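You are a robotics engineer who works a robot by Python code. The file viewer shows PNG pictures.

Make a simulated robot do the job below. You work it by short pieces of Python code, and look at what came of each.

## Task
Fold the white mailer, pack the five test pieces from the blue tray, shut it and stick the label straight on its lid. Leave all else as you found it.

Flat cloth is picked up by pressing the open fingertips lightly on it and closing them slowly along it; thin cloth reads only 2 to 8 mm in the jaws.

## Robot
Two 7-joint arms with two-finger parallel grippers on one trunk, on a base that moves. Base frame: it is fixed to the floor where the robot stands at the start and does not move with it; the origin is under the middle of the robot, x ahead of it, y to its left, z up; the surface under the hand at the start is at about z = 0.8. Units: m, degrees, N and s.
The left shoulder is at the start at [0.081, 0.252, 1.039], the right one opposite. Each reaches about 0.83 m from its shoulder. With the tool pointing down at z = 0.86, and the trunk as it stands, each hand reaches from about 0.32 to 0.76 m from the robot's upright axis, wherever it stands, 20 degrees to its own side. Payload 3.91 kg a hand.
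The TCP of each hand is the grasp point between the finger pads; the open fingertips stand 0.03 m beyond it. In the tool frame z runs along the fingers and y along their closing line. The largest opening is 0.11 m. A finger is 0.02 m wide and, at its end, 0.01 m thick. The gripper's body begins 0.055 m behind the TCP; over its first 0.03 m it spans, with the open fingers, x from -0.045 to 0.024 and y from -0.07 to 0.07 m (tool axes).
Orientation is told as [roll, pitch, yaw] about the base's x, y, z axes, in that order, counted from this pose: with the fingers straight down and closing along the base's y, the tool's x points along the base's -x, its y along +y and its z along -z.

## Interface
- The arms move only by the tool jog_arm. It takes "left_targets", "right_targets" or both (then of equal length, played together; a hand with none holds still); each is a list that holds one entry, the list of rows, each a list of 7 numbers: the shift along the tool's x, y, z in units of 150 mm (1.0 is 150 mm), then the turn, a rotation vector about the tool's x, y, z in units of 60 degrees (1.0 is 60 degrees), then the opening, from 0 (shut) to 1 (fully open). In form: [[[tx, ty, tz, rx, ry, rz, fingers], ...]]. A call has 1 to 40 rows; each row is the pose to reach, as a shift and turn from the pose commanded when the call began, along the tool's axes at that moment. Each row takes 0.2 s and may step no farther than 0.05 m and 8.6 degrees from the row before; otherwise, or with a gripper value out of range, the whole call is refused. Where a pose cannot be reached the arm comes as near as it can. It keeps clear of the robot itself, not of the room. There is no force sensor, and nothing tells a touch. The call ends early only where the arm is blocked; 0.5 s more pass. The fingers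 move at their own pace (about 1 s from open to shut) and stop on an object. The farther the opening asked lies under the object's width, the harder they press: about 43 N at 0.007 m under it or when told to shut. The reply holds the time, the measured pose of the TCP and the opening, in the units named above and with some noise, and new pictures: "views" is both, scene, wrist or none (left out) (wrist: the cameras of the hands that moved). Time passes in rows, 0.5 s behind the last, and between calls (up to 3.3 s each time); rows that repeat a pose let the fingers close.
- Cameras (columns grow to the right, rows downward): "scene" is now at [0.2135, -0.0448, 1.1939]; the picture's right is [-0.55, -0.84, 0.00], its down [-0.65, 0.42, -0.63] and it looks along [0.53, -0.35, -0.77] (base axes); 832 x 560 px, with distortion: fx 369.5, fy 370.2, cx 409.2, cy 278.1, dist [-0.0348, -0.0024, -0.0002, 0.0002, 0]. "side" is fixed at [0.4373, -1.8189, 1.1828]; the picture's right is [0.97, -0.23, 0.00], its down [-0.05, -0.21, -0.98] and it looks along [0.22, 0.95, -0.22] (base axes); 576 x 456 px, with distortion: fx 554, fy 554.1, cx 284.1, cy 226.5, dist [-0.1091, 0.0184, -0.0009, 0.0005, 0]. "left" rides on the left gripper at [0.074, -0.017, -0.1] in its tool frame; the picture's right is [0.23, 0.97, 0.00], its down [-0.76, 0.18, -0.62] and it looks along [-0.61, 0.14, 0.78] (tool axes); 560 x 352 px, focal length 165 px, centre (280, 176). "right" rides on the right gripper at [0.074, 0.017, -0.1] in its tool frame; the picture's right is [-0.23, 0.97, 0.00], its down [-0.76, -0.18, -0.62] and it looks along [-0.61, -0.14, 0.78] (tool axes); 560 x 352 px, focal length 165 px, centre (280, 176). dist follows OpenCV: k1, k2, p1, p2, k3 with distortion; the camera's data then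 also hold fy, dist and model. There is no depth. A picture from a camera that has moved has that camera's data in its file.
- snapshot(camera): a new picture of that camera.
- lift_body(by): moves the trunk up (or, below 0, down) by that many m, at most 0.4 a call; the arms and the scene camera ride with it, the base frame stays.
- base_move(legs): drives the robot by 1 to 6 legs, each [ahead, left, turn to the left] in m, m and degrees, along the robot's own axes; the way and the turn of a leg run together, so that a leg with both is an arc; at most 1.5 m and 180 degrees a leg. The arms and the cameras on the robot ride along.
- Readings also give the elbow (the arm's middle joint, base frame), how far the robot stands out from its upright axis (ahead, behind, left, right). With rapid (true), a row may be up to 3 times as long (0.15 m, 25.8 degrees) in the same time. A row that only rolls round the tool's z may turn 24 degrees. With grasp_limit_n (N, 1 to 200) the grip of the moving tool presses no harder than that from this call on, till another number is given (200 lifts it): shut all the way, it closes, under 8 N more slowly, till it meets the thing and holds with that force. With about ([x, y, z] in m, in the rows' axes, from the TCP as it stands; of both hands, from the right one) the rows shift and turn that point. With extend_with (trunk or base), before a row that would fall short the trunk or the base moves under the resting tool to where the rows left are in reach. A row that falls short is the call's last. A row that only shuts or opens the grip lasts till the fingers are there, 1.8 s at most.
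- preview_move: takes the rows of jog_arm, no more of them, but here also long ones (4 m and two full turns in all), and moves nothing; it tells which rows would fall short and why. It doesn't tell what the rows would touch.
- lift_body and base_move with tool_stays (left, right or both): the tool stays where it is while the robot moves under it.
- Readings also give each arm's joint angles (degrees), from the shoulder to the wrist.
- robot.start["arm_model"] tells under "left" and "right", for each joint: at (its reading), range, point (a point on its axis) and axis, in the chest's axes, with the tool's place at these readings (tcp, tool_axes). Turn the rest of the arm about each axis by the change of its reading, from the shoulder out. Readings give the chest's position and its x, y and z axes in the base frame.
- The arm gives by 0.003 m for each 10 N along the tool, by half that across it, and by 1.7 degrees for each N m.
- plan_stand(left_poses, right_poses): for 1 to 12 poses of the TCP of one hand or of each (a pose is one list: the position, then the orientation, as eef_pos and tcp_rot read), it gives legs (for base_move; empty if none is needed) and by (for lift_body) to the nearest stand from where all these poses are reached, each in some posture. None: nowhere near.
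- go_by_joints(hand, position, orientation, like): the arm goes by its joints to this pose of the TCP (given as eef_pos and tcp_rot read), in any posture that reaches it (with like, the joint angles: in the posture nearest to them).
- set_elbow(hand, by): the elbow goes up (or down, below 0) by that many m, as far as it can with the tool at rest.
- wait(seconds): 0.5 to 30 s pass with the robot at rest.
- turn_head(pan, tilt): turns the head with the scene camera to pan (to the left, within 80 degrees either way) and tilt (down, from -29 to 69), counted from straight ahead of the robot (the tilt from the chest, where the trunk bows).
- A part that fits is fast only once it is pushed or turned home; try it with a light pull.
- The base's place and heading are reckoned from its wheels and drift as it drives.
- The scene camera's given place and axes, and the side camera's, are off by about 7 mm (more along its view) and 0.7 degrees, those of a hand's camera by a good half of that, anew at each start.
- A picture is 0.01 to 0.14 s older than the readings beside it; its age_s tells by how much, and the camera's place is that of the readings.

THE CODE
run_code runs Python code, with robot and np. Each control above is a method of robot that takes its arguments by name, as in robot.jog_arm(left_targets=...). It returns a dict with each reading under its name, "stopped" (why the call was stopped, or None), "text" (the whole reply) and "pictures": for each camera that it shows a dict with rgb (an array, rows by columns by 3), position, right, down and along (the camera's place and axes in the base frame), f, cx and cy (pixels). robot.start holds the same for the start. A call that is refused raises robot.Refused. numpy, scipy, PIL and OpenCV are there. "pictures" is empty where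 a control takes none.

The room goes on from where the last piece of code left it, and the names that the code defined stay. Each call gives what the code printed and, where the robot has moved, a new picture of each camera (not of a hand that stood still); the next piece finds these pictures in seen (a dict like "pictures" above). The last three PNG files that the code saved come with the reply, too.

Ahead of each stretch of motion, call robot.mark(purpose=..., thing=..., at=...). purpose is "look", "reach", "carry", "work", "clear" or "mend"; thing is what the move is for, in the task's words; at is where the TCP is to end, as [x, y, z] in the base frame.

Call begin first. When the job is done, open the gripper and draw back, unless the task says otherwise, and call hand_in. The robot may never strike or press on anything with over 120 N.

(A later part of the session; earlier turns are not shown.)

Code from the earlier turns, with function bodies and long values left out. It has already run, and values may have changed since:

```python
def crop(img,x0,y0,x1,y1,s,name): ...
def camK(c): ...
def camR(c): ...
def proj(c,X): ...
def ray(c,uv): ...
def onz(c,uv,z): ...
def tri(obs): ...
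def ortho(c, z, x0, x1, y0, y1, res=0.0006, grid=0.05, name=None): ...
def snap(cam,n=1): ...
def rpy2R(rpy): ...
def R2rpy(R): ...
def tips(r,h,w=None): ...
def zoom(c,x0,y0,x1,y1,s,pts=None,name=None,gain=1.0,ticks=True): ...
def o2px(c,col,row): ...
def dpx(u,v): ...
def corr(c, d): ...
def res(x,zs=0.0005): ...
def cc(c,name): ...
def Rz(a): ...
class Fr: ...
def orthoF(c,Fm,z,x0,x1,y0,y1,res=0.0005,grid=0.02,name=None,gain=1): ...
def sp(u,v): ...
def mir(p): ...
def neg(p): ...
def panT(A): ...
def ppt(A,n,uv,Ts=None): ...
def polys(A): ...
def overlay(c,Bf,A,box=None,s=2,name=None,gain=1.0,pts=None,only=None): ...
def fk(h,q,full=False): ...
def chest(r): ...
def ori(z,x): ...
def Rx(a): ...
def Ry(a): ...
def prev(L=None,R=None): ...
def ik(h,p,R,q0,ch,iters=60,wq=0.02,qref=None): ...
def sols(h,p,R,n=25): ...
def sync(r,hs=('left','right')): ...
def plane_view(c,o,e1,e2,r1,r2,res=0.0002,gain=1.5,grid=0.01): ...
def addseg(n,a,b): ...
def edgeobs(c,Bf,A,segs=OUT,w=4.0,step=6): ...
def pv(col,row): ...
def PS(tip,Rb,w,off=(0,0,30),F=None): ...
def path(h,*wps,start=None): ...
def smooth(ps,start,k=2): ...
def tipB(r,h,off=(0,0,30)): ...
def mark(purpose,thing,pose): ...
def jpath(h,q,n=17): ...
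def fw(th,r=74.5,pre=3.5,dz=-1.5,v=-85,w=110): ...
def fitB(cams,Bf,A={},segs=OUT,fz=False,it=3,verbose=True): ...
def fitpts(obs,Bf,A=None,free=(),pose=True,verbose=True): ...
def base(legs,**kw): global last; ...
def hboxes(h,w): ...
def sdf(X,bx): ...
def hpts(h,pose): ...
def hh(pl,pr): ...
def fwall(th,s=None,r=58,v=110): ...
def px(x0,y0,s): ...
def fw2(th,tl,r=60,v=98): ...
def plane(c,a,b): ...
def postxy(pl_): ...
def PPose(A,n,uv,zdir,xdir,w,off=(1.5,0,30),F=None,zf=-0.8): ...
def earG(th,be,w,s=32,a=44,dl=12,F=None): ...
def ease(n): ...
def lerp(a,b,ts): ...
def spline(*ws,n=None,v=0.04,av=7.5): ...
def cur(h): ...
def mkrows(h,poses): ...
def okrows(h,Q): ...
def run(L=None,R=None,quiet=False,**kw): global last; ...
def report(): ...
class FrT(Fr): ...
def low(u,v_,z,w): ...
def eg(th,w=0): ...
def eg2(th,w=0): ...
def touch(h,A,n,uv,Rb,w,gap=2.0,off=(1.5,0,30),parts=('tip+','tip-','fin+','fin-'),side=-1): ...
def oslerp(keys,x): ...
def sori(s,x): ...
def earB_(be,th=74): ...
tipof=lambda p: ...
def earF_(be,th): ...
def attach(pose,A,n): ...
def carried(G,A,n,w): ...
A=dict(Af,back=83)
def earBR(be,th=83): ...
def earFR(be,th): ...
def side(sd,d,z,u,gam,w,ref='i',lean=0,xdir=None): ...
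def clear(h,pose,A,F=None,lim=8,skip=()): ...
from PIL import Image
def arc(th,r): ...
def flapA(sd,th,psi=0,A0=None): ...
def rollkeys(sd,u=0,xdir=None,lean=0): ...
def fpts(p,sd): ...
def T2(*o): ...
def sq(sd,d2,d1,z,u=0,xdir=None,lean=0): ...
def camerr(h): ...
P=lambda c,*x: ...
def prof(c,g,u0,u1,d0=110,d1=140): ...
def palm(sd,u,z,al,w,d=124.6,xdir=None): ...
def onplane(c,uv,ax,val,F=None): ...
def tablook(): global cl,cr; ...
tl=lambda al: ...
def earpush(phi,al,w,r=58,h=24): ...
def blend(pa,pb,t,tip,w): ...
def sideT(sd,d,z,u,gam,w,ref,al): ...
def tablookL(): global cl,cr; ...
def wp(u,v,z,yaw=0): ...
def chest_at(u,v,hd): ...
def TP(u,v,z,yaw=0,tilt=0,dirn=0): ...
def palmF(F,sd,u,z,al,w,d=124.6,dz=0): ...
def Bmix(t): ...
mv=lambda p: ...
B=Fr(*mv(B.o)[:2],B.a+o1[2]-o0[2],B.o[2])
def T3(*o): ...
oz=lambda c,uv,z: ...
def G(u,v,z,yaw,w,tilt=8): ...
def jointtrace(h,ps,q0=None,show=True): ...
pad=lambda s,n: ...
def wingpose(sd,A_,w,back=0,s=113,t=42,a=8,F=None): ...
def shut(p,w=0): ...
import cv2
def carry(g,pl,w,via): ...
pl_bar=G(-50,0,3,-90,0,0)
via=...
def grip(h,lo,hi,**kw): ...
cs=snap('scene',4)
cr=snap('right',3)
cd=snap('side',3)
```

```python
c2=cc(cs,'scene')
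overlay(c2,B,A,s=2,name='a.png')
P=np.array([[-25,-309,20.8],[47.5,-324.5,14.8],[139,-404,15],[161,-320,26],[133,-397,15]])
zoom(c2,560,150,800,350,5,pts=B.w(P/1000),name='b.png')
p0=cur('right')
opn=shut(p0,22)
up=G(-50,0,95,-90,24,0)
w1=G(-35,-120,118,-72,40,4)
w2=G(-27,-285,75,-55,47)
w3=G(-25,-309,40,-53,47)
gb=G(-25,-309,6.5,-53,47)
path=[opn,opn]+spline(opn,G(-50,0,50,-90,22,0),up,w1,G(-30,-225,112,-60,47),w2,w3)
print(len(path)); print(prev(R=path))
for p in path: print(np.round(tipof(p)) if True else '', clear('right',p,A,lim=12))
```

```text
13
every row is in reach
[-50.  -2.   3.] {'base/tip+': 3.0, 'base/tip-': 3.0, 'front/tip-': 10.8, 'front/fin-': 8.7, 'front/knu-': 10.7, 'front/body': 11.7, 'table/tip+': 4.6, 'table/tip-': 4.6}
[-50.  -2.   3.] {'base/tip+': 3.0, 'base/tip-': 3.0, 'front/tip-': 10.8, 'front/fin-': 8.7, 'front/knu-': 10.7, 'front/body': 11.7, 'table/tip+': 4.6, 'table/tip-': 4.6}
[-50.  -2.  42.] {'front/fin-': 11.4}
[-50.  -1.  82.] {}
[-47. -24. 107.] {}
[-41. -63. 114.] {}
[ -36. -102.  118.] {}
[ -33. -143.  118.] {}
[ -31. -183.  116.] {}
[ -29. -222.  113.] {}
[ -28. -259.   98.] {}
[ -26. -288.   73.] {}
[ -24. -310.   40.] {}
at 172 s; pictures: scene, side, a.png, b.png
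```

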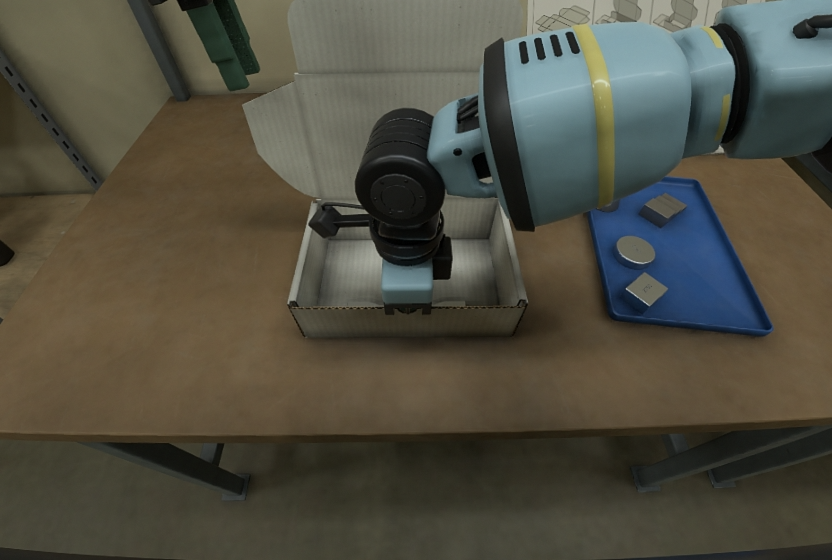

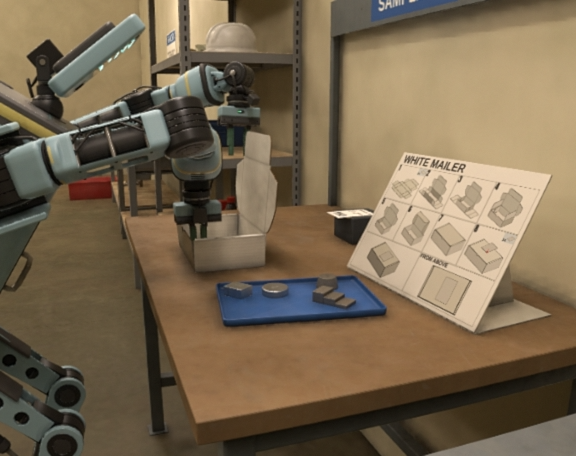

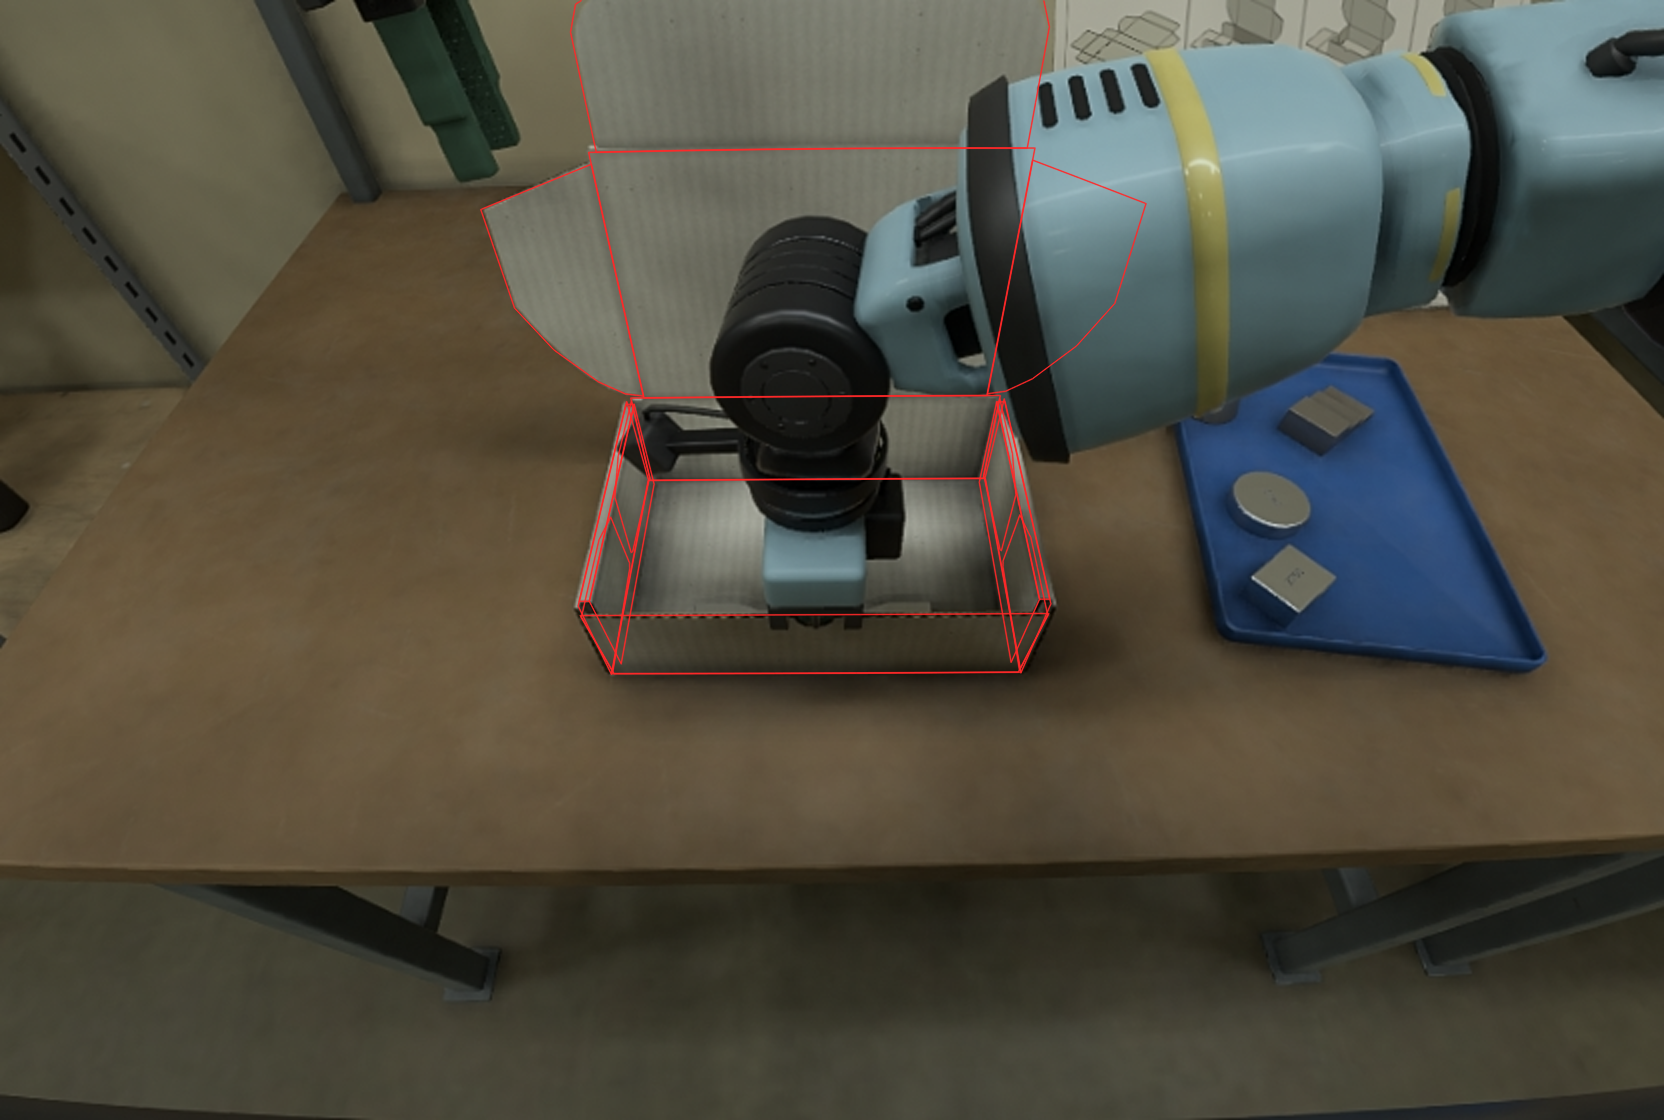

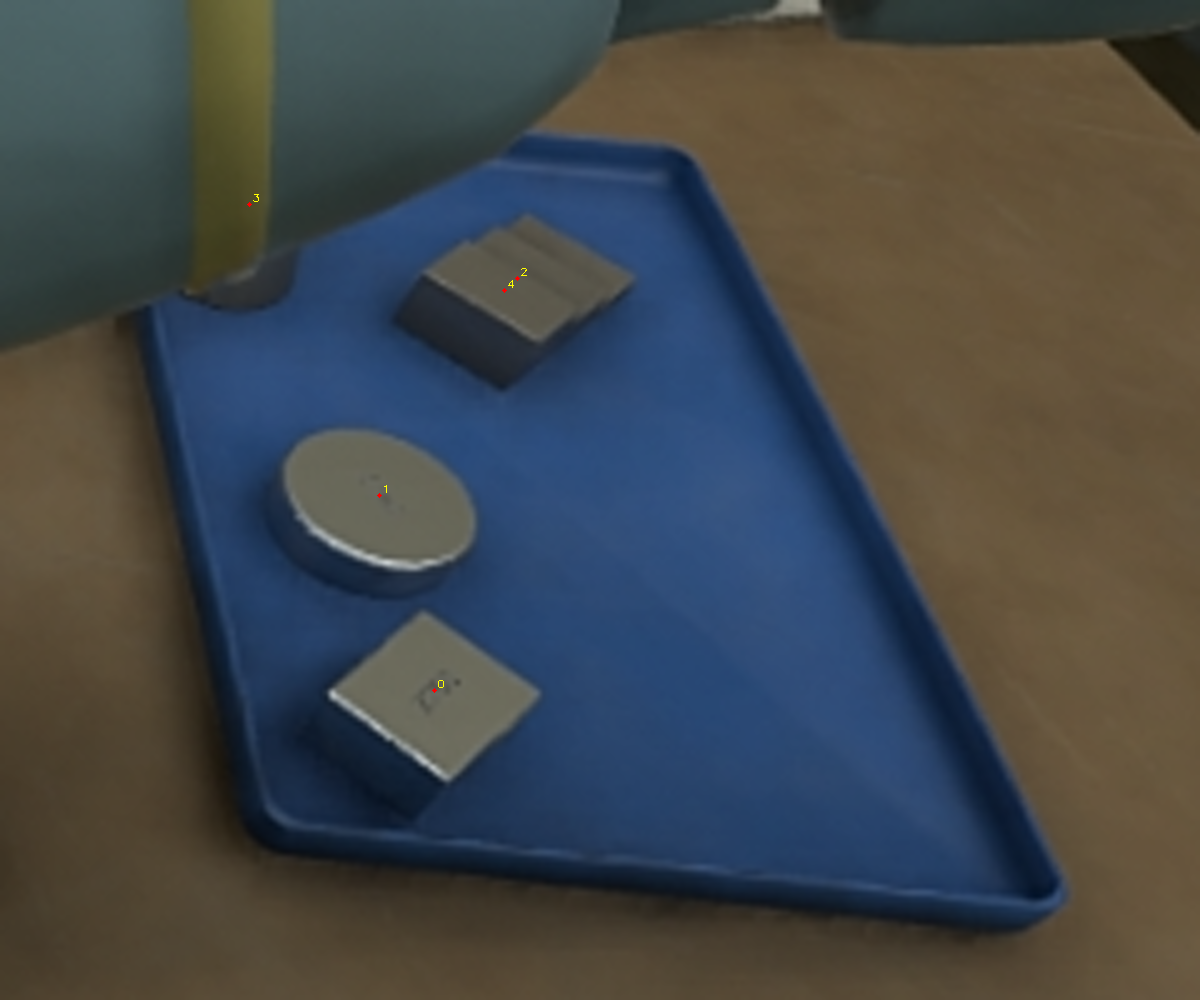

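```python
f=px(560,150,5)
for q in [(424,610),(541,693),(447,781),(330,692)]: print(oz(c2,f(*q),20.8))
def foot(p):
    out=[]
    w=p[2]*110
    for sg in(1,-1):
        Q=np.array([[-8.5,sg*w/2,30],[11.5,sg*w/2,30],[11.5,sg*(w/2+10),30],[-8.5,sg*(w/2+10),30]])/1000
        out.append(Q@p[1].T+p[0])
    return out
def drawfoot(c,ps,box,s,name):
    im=zoom(c,*box,s,gain=1.2)
    for p in ps:
        for Q in foot(p):
            uv=proj(c,Q); cv2.polylines(im,[np.int32(((uv-box[:2]+.5)*s-.5)*16)],True,(255,40,40),1,cv2.LINE_AA,4)
    Image.fromarray(im).save(name)
drawfoot(c2,[G(-25,-309,13,-53,47),G(47.5,-324.5,13,-8,65),G(133,-397,6.5,-52,54),G(161,-320,13,-70,57)],(560,150,800,350),5,'b.png')
```

```text
[   1.2 -316.6   20.8]
[ -26.2 -337.1   20.8]
[ -52.9 -301.5   20.8]
[ -25.4 -281.4   20.8]
at 172 s; pictures: b.png
```

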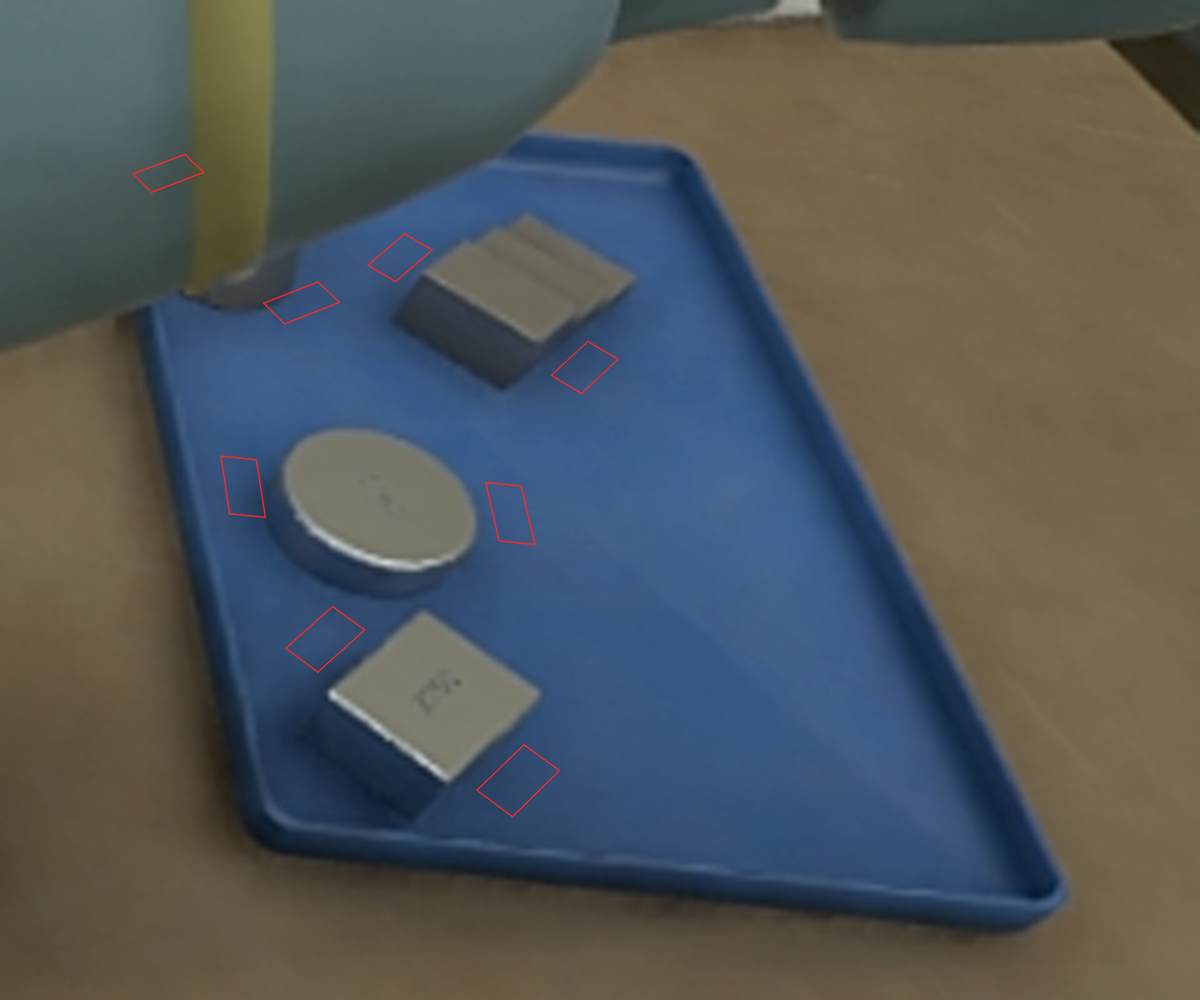

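```python
p0=cur('right')
opn=G(-50,0,6,-90,22,0)
mark('clear','test piece (bar)',G(-50,0,95,-90,24,0))
r=run(R=[opn,opn],quiet=True)
gb=G(-25.8,-309.2,6.5,-53,48)
path=spline(opn,G(-50,0,50,-90,22,0),G(-50,0,95,-89,24,0),G(-35,-120,118,-72,40,4),G(-30,-225,112,-60,48),G(-27,-290,78,-54,48),G(-25.8,-309.2,42,-53,48))+[G(-25.8,-309.2,20,-53,48),gb]
mark('reach','test piece (block)',gb)
r=run(R=path)
cr=snap('right',2); zoom(cr,0,0,560,352,2,name='b.png')
```

```text
t 176.0 left tip [ 98.6 168.9 229.1] err [ 0.8  3.3 -2.8] [-0.4  0.4  0.4] w 0.0312 q [144.  23. -92.  57. -68. 104. -52.]
t 176.0 right tip [ -21.1 -309.8    8.9] err [3.5 0.7 2.1] [-0.2 -0.4  0.2] w 0.0482 q [ 144.   54. -120.  114.   88.  -76.  111.]
at 176 s; pictures: scene, right, side, b.png
```

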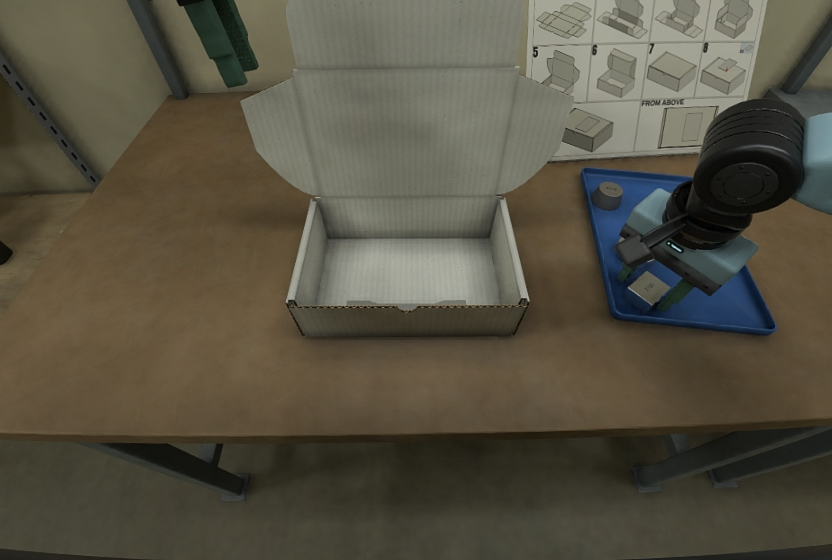

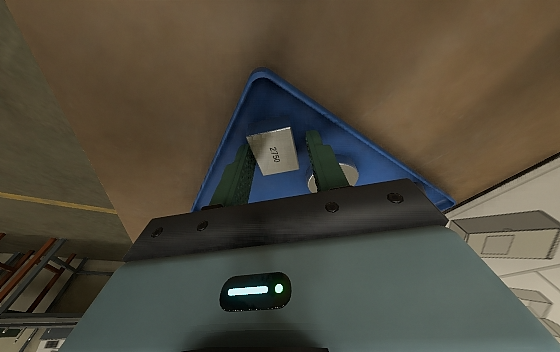

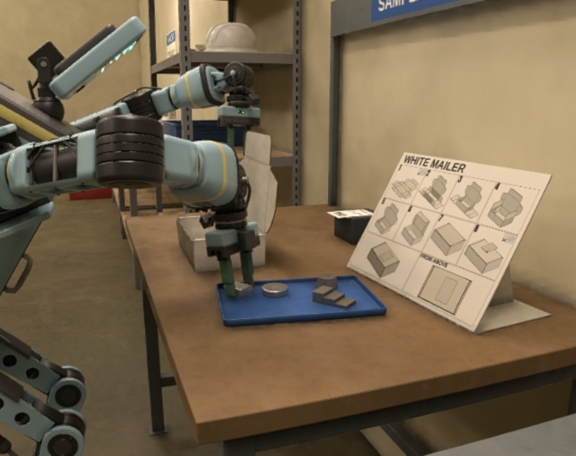

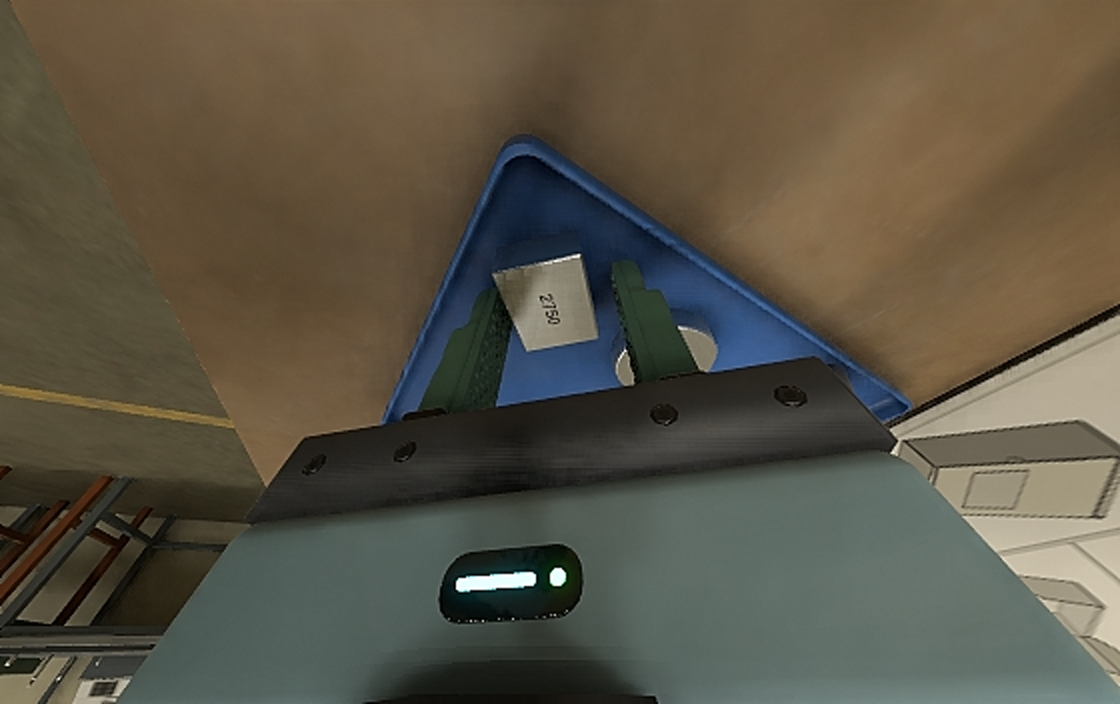

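```python
ok=grip('right',31,38)
if ok:
    p0=cur('right')
    pl=G(-9,-22,6,0,0)
    path=spline(p0,G(-25.8,-309.2,45,-53,0),G(-25,-275,100,-46,0),G(-20,-190,114,-30,0),G(-12,-70,110,-7,0),G(-9,-24,72,0,0),G(-9,-22,35,0,0))+[G(-9,-22,14,0,0),pl]
    print(len(path),prev(R=path))
    for p in path: print(np.round(tipof(p)), clear('right',p,A,lim=14))
```

```text
grip width 34.2 t 176.8
13 every row is in reach
[ -25. -310.   45.] {}
[ -25. -298.   80.] {}
[ -24. -270.  103.] {}
[ -21. -233.  111.] {}
[ -19. -195.  114.] {}
[ -17. -159.  114.] {}
[ -14. -121.  113.] {}
[-11. -84. 111.] {}
[ -9. -48. 101.] {}
[ -8. -24.  73.] {}
[ -8. -22.  35.] {}
[ -8. -22.  14.] {'base/tip+': 12.8, 'base/tip-': 12.8}
[ -8. -22.   6.] {'base/tip+': 4.9, 'base/tip-': 4.9, 'table/tip+': 6.2, 'table/tip-': 6.2}
at 177 s; pictures: scene, right, side
```

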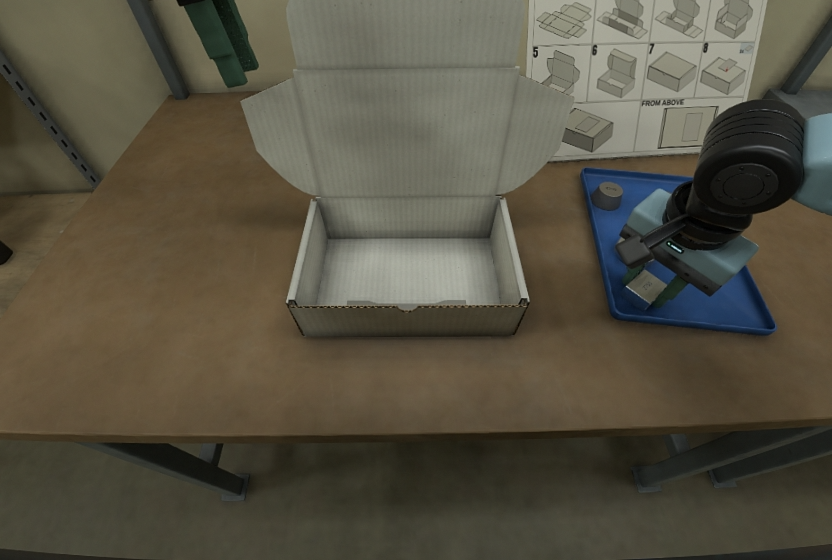

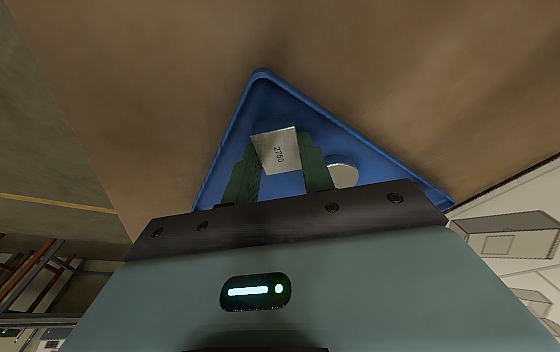

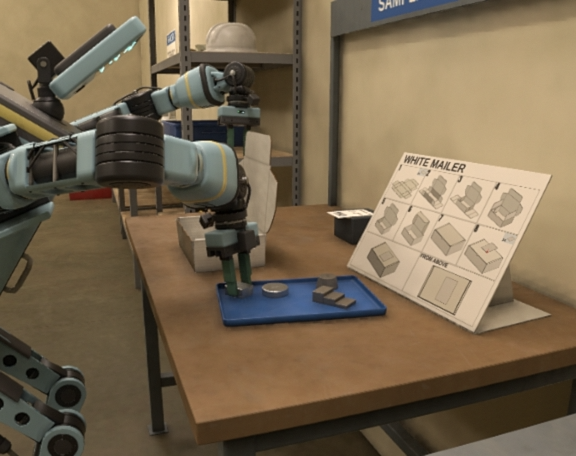

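```python
mark('carry','test piece (block)',pl)
r=run(R=path)
cr=snap('right',2); zoom(cr,0,0,560,352,2,name='b.png')
```

```text
t 179.9 left tip [ 98.2 168.7 229.4] err [ 0.4  3.2 -2.5] [-0.4  0.3  0.4] w 0.0312 q [144.  23. -91.  57. -68. 104. -52.]
t 179.9 right tip [ -6.7 -18.7   6.9] err [0.6 3.3 0.6] [-0.  -0.5 -0.1] w 0.0342 q [ 136.   13. -110.   98.   92.  -71.   84.]
at 180 s; pictures: scene, right, side, b.png
```

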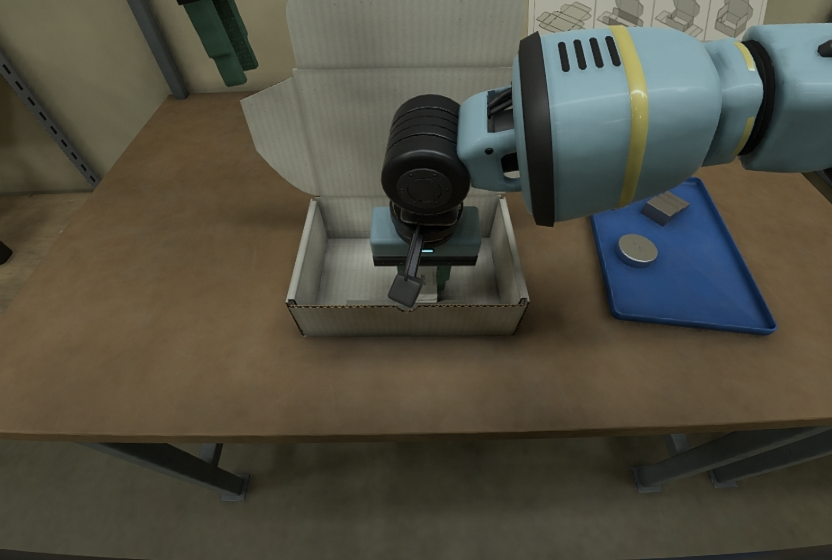

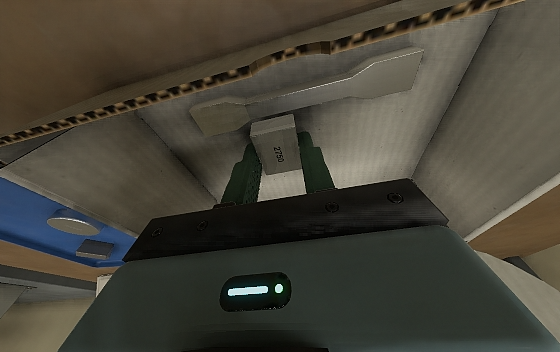

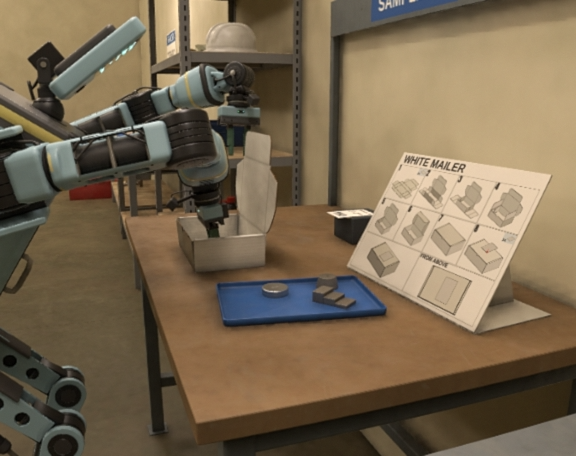

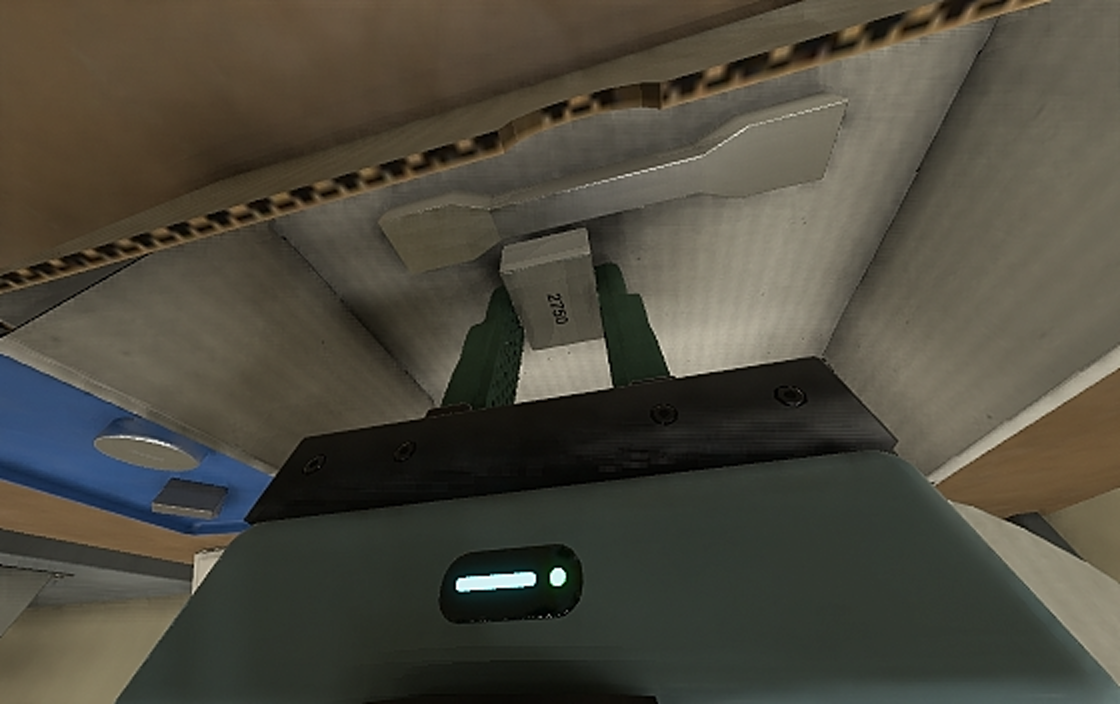

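```python
opn=G(-9,-22,6,0,46)
gd=G(47,-324.5,5.5,-20,66)
path=spline(opn,G(-9,-22,45,0,46),G(-8,-34,96,-1,50),G(2,-120,114,-6,64),G(22,-230,108,-14,66),G(44,-308,74,-19,66),G(47,-324.5,40,-20,66))+[G(47,-324.5,18,-20,66),gd]
bad=[(np.round(tipof(p)),clear('right',p,A,lim=9,skip=('base',))) for p in path if clear('right',p,A,lim=9,skip=('base',))]
print(bad,prev(R=[opn]+path))
if len(bad)<=1:
    mark('clear','test piece (block)',G(-8,-34,96,-1,50))
    r=run(R=[opn,opn],quiet=True)
    mark('reach','test piece (disc)',gd)
    r=run(R=path)
    cr=snap('right',2); zoom(cr,0,0,560,352,2,name='b.png')
```

```text
[(array([  48., -325.,    6.]), {'table/tip+': 5.7, 'table/tip-': 5.7})] every row is in reach
t 183.6 left tip [ 98.6 168.9 229.2] err [ 0.8  3.3 -2.7] [-0.4  0.4  0.4] w 0.0312 q [144.  23. -91.  57. -68. 104. -52.]
t 183.6 right tip [  49.1 -326.2    5.6] err [ 0.6 -1.2 -0.2] [-0.1 -0.2  0.4] w 0.0661 q [ 139.   51. -116.   98.   90.  -72.   66.]
at 184 s; pictures: scene, right, side, b.png
```

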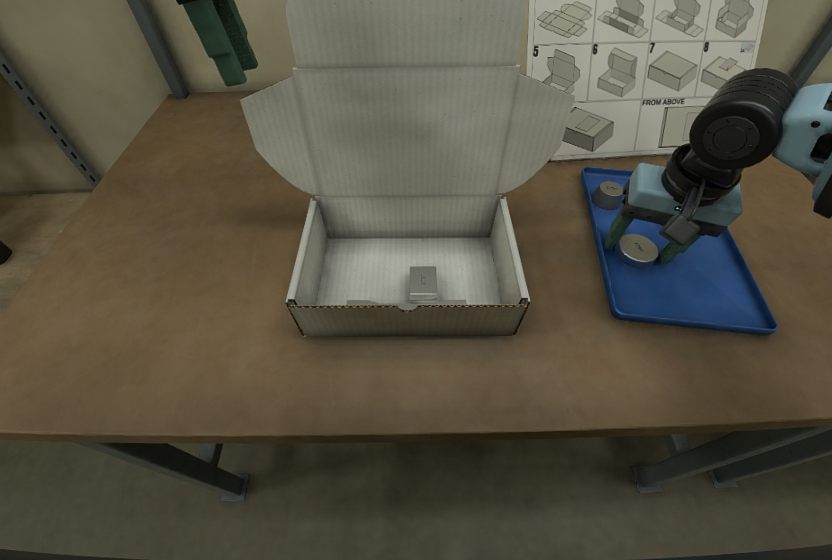

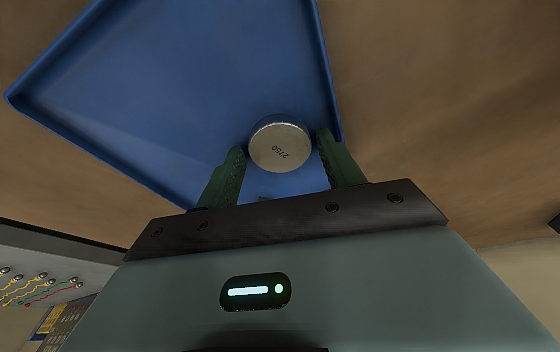

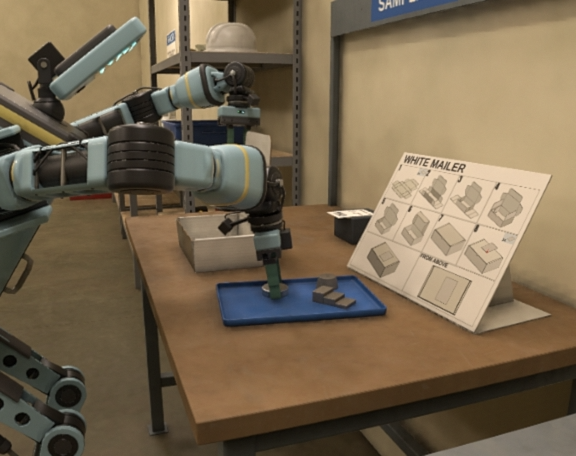

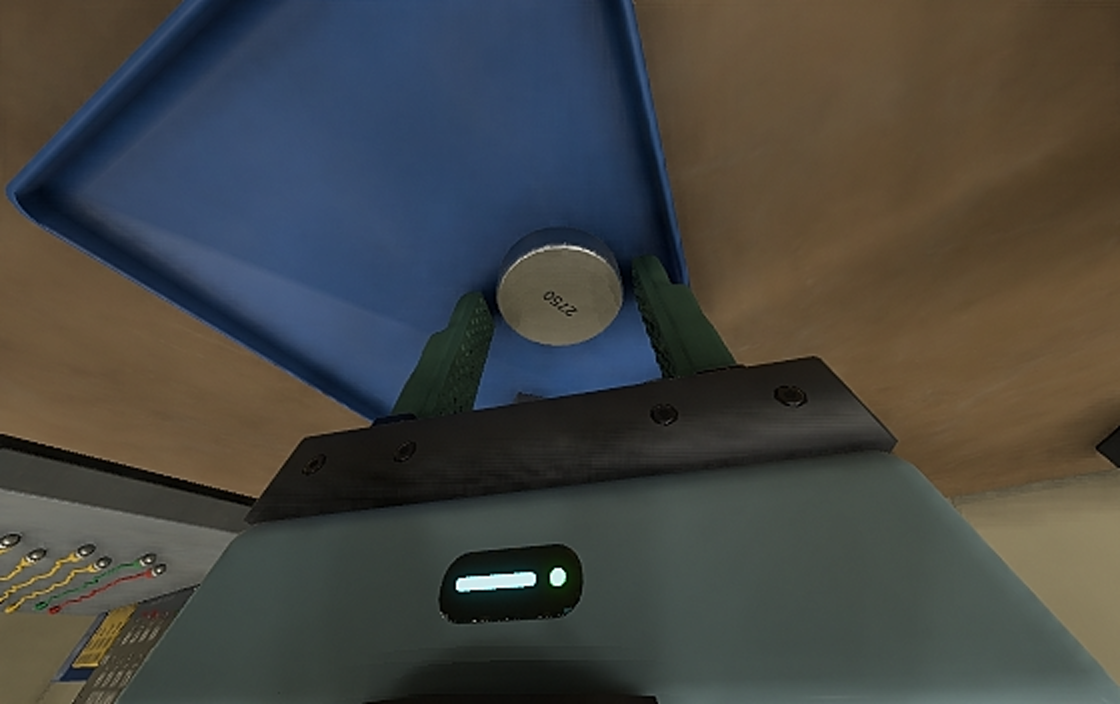

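```python
pl=G(38,-61,3.6,0,0)
p0=shut(cur('right'))
path=spline(p0,G(47,-324.5,42,-20,0),G(36,-288,96,-16,0),G(22,-200,112,-9,0),G(24,-100,110,-2,0),G(34,-62,74,0,0),G(38,-61,36,0,0))+[G(38,-61,13,0,0),pl]
bad=[(np.round(tipof(p)),clear('right',shut(p,53),A,lim=10,skip=('base',))) for p in path if clear('right',shut(p,53),A,lim=10,skip=('base',))]
print(bad,prev(R=path)); print(clear('right',shut(pl,64),A,lim=14))
if len(bad)<=2:
    if grip('right',48,56):
        mark('carry','test piece (disc)',pl)
        r=run(R=path)
        cr=snap('right',2); zoom(cr,0,0,560,352,2,name='b.png')
```

```text
[(array([ 39., -61.,   4.]), {'oR/body': 7.7, 'sR/body': 6.2, 'iR/body': 6.2, 'table/tip+': 3.8, 'table/tip-': 3.8})] every row is in reach
{'base/tip+': 2.2, 'base/tip-': 2.2, 'oR/body': 7.7, 'sR/knu-': 13.0, 'sR/body': 6.2, 'iR/fin-': 14.0, 'iR/knu-': 13.0, 'iR/body': 6.2, 'table/tip+': 3.8, 'table/tip-': 3.8}
grip width 52.1 t 184.6
t 187.4 left tip [ 98.5 168.8 229.4] err [ 0.6  3.3 -2.5] [-0.4  0.3  0.4] w 0.0312 q [143.  23. -92.  57. -68. 104. -52.]
t 187.4 right tip [ 40.3 -58.3   3.5] err [ 0.6  2.7 -0.4] [ 0.  -0.4  0.3] w 0.0521 q [ 134.   17. -110.   91.   93.  -71.   73.]
at 187 s; pictures: scene, right, side, b.png
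```

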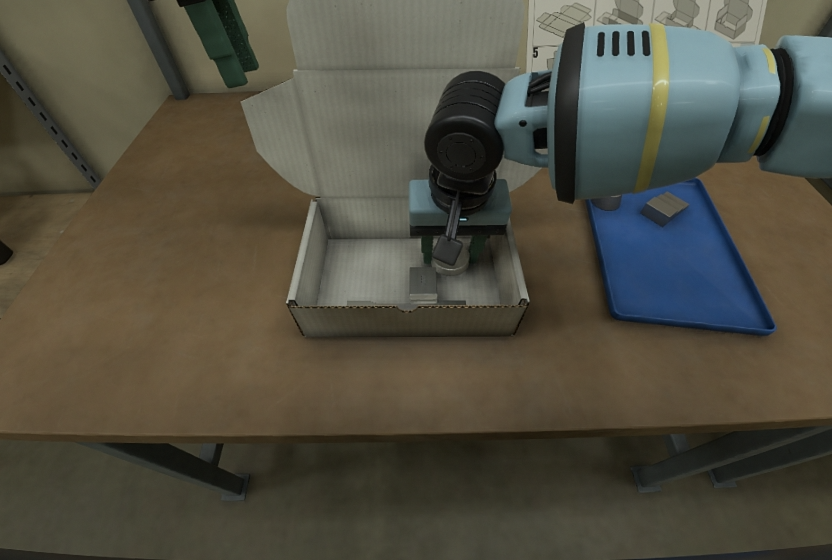

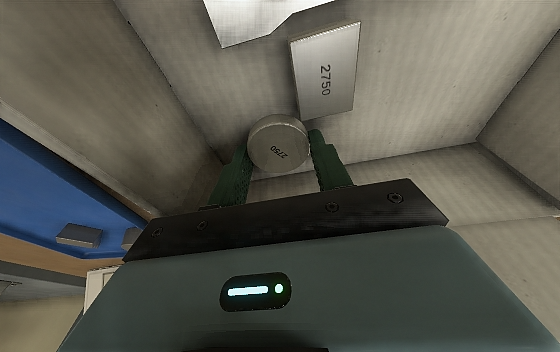

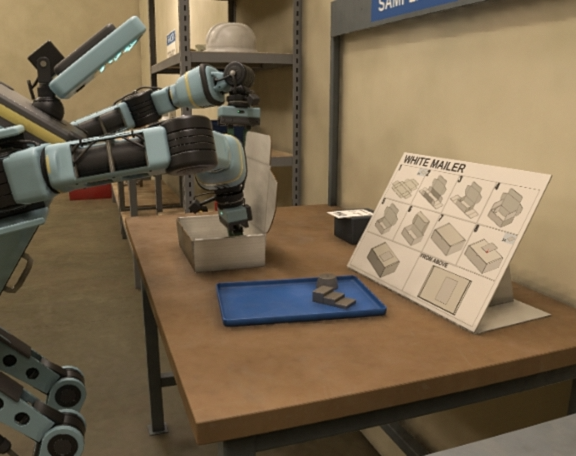

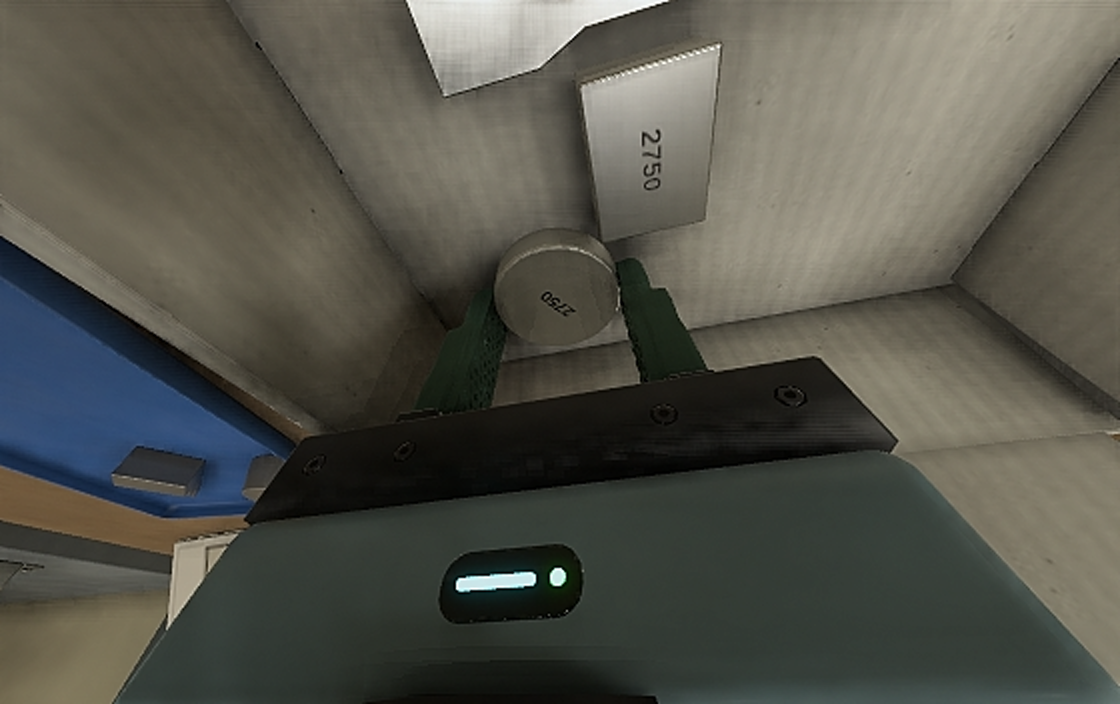

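```python
Q=[oz(c2,f(*q),z) for q,z in [((424,275),22.8),((539,342),22.8),((635,279),8.8),((527,214),8.8)]]
print(Q, np.degrees(np.arctan2(*(Q[2]-Q[1])[[1,0]])), np.degrees(np.arctan2(*(Q[3]-Q[0])[[1,0]])), np.linalg.norm(Q[0]-Q[1]))
opn=G(38,-61,4,0,62)
gs=G(133,-397,5.5,-52,54)
path=spline(opn,G(37,-61,45,0,62),G(28,-72,98,-2,60),G(22,-160,114,-14,56),G(50,-275,112,-32,54),G(118,-378,82,-49,54),G(133,-397,44,-52,54))+[G(133,-397,19,-52,54),gs]
bad=[(np.round(tipof(p)),clear('right',p,A,lim=10,skip=('base',))) for p in path if clear('right',p,A,lim=10,skip=('base',))]
print(len(path),bad,prev(R=[opn]+path))
if len(bad)<=1:
    mark('clear','test piece (disc)',G(28,-72,98,-2,60))
    r=run(R=[opn,opn],quiet=True)
    mark('reach','test piece (stepped block)',gs)
    r=run(R=path)
    cr=snap('right',2); zoom(cr,0,0,560,352,2,name='b.png')
```

```text
[array([ 131.2, -366.7,   22.8]), array([ 101.6, -390.5,   22.8]), array([ 145.5, -449.4,    8.8]), array([ 177.2, -427. ,    8.8])] -53.30169279532345 -52.66171374709571 37.98157448026609
14 [(array([ 134., -398.,    6.]), {'table/tip+': 5.7, 'table/tip-': 5.7})] every row is in reach
t 191.4 left tip [ 98.5 169.  229.2] err [ 0.7  3.4 -2.7] [-0.4  0.4  0.4] w 0.0312 q [144.  23. -91.  57. -68. 104. -52.]
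t 191.4 right tip [ 135.2 -398.9    6.7] err [ 1.2 -0.6  0.9] [-0.4 -0.3  0.2] w 0.0542 q [ 135.   42. -115.   68.   96.  -75.   76.]
at 191 s; pictures: scene, right, side, b.png
```

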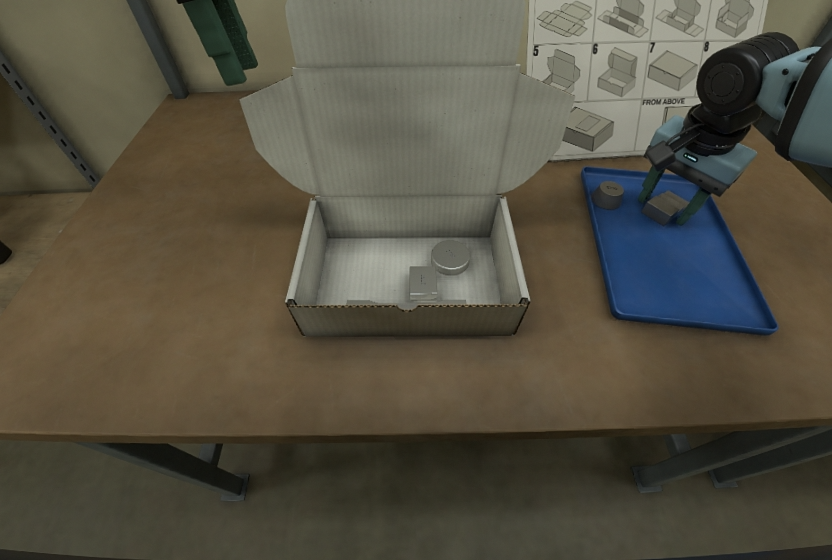

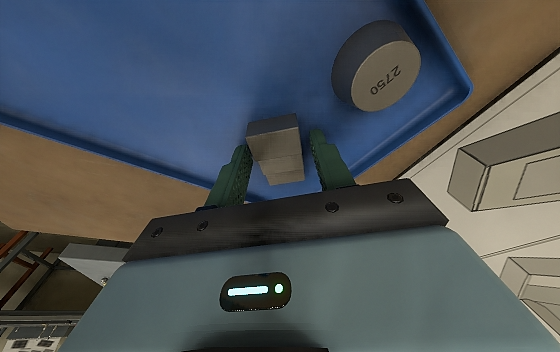

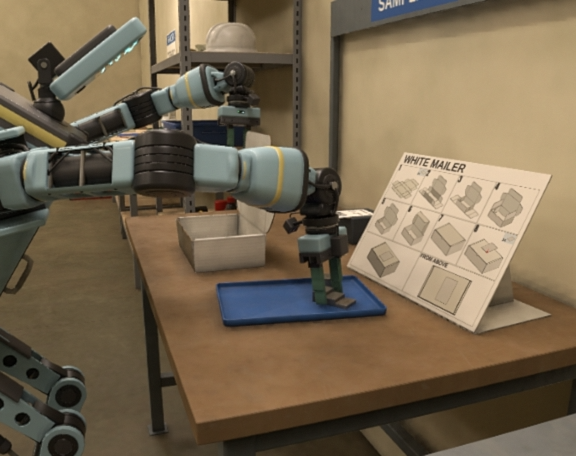

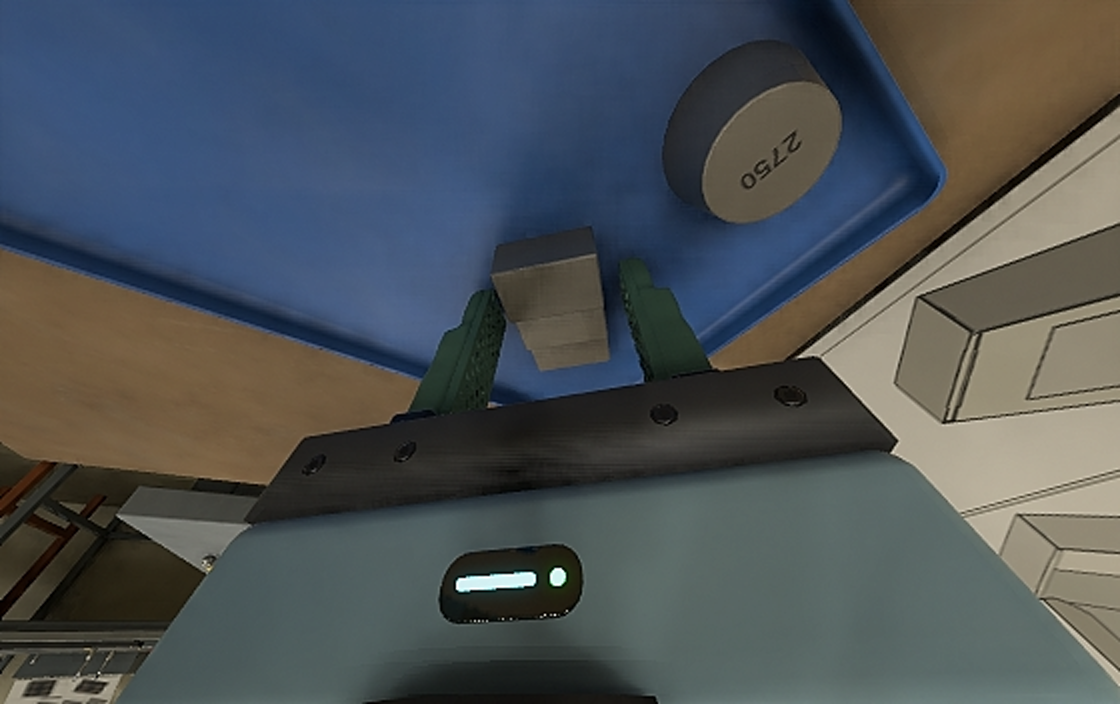

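```python
crc=cc(cr,'right'); f2=px(0,0,2)
E=np.array([oz(crc,f2(*q),25.8) for q in [(808,81),(841,125),(820,180),(748,223),(703,185),(728,120),(770,89)]])
Am=np.c_[2*E[:,:2],np.ones(len(E))]; s_=np.linalg.lstsq(Am,(E[:,:2]**2).sum(1),rcond=None)[0]; print('cone top',s_[:2],np.sqrt(s_[2]+s_[:2]@s_[:2]))
print([oz(crc,f2(*q),13) for q in [(852,0),(900,90),(944,170),(880,230),(800,295)]])
pl=G(3.5,73,4.4,0,0)
p0=shut(cur('right'))
path=spline(p0,G(133,-397,44,-52,0),G(108,-378,90,-48,0),G(30,-270,114,-32,0),G(0,-130,116,-14,0),G(0,20,110,-2,0),G(3.5,70,74,0,0),G(3.5,73,36,0,0))+[G(3.5,73,14,0,0),pl]
bad=[(np.round(tipof(p)),clear('right',shut(p,40),A,lim=10,skip=('base',))) for p in path if clear('right',shut(p,40),A,lim=10,skip=('base',))]
print(len(path),bad,prev(R=path)); print(clear('right',shut(pl,50),A,lim=14), min(hh(cur('left'),p) for p in path))
if len(bad)<=2:
    if grip('right',35,43):
        mark('carry','test piece (stepped block)',pl)
        r=run(R=path)
        cr=snap('right',2); zoom(cr,0,0,560,352,2,name='b.png')
```

```text
cone top [ 162.9804 -320.8076] 18.264428316838686
[array([ 160. , -287.1,   13. ]), array([ 190.5, -291.9,   13. ]), array([ 228. , -297.6,   13. ]), array([ 231. , -319.3,   13. ]), array([ 230.8, -352.8,   13. ])]
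18 [(array([ 5., 73.,  5.]), {'oL/body': 7.0, 'sL/body': 7.0, 'iL/body': 7.0, 'table/tip+': 4.6, 'table/tip-': 4.6})] every row is in reach
{'base/tip+': 3.0, 'base/tip-': 3.0, 'eFL/fin+': 13.0, 'eFL/knu+': 13.0, 'eFL/body': 11.4, 'eBL/fin+': 13.0, 'oL/knu+': 13.5, 'oL/body': 7.0, 'sL/fin+': 9.0, 'sL/knu+': 8.0, 'sL/body': 7.0, 'iL/tip+': 13.0, 'iL/fin+': 9.0, 'iL/knu+': 8.0, 'iL/body': 7.0, 'table/tip+': 4.6, 'table/tip-': 4.6} 46.8
grip width 39.6 t 192.2
t 196.2 left tip [ 97.7 169.3 230.7] err [-0.2  3.7 -1.2] [-0.4  0.3  0.4] w 0.0312 q [144.  23. -91.  57. -68. 104. -52.]
t 196.2 right tip [ 4.8 75.7  6.5] err [-0.4  2.7  1.8] [-0.1 -0.3  0.1] w 0.0396 q [ 134.   -3. -108.   79.   96.  -73.   81.]
at 196 s; pictures: scene, right, side, b.png
```

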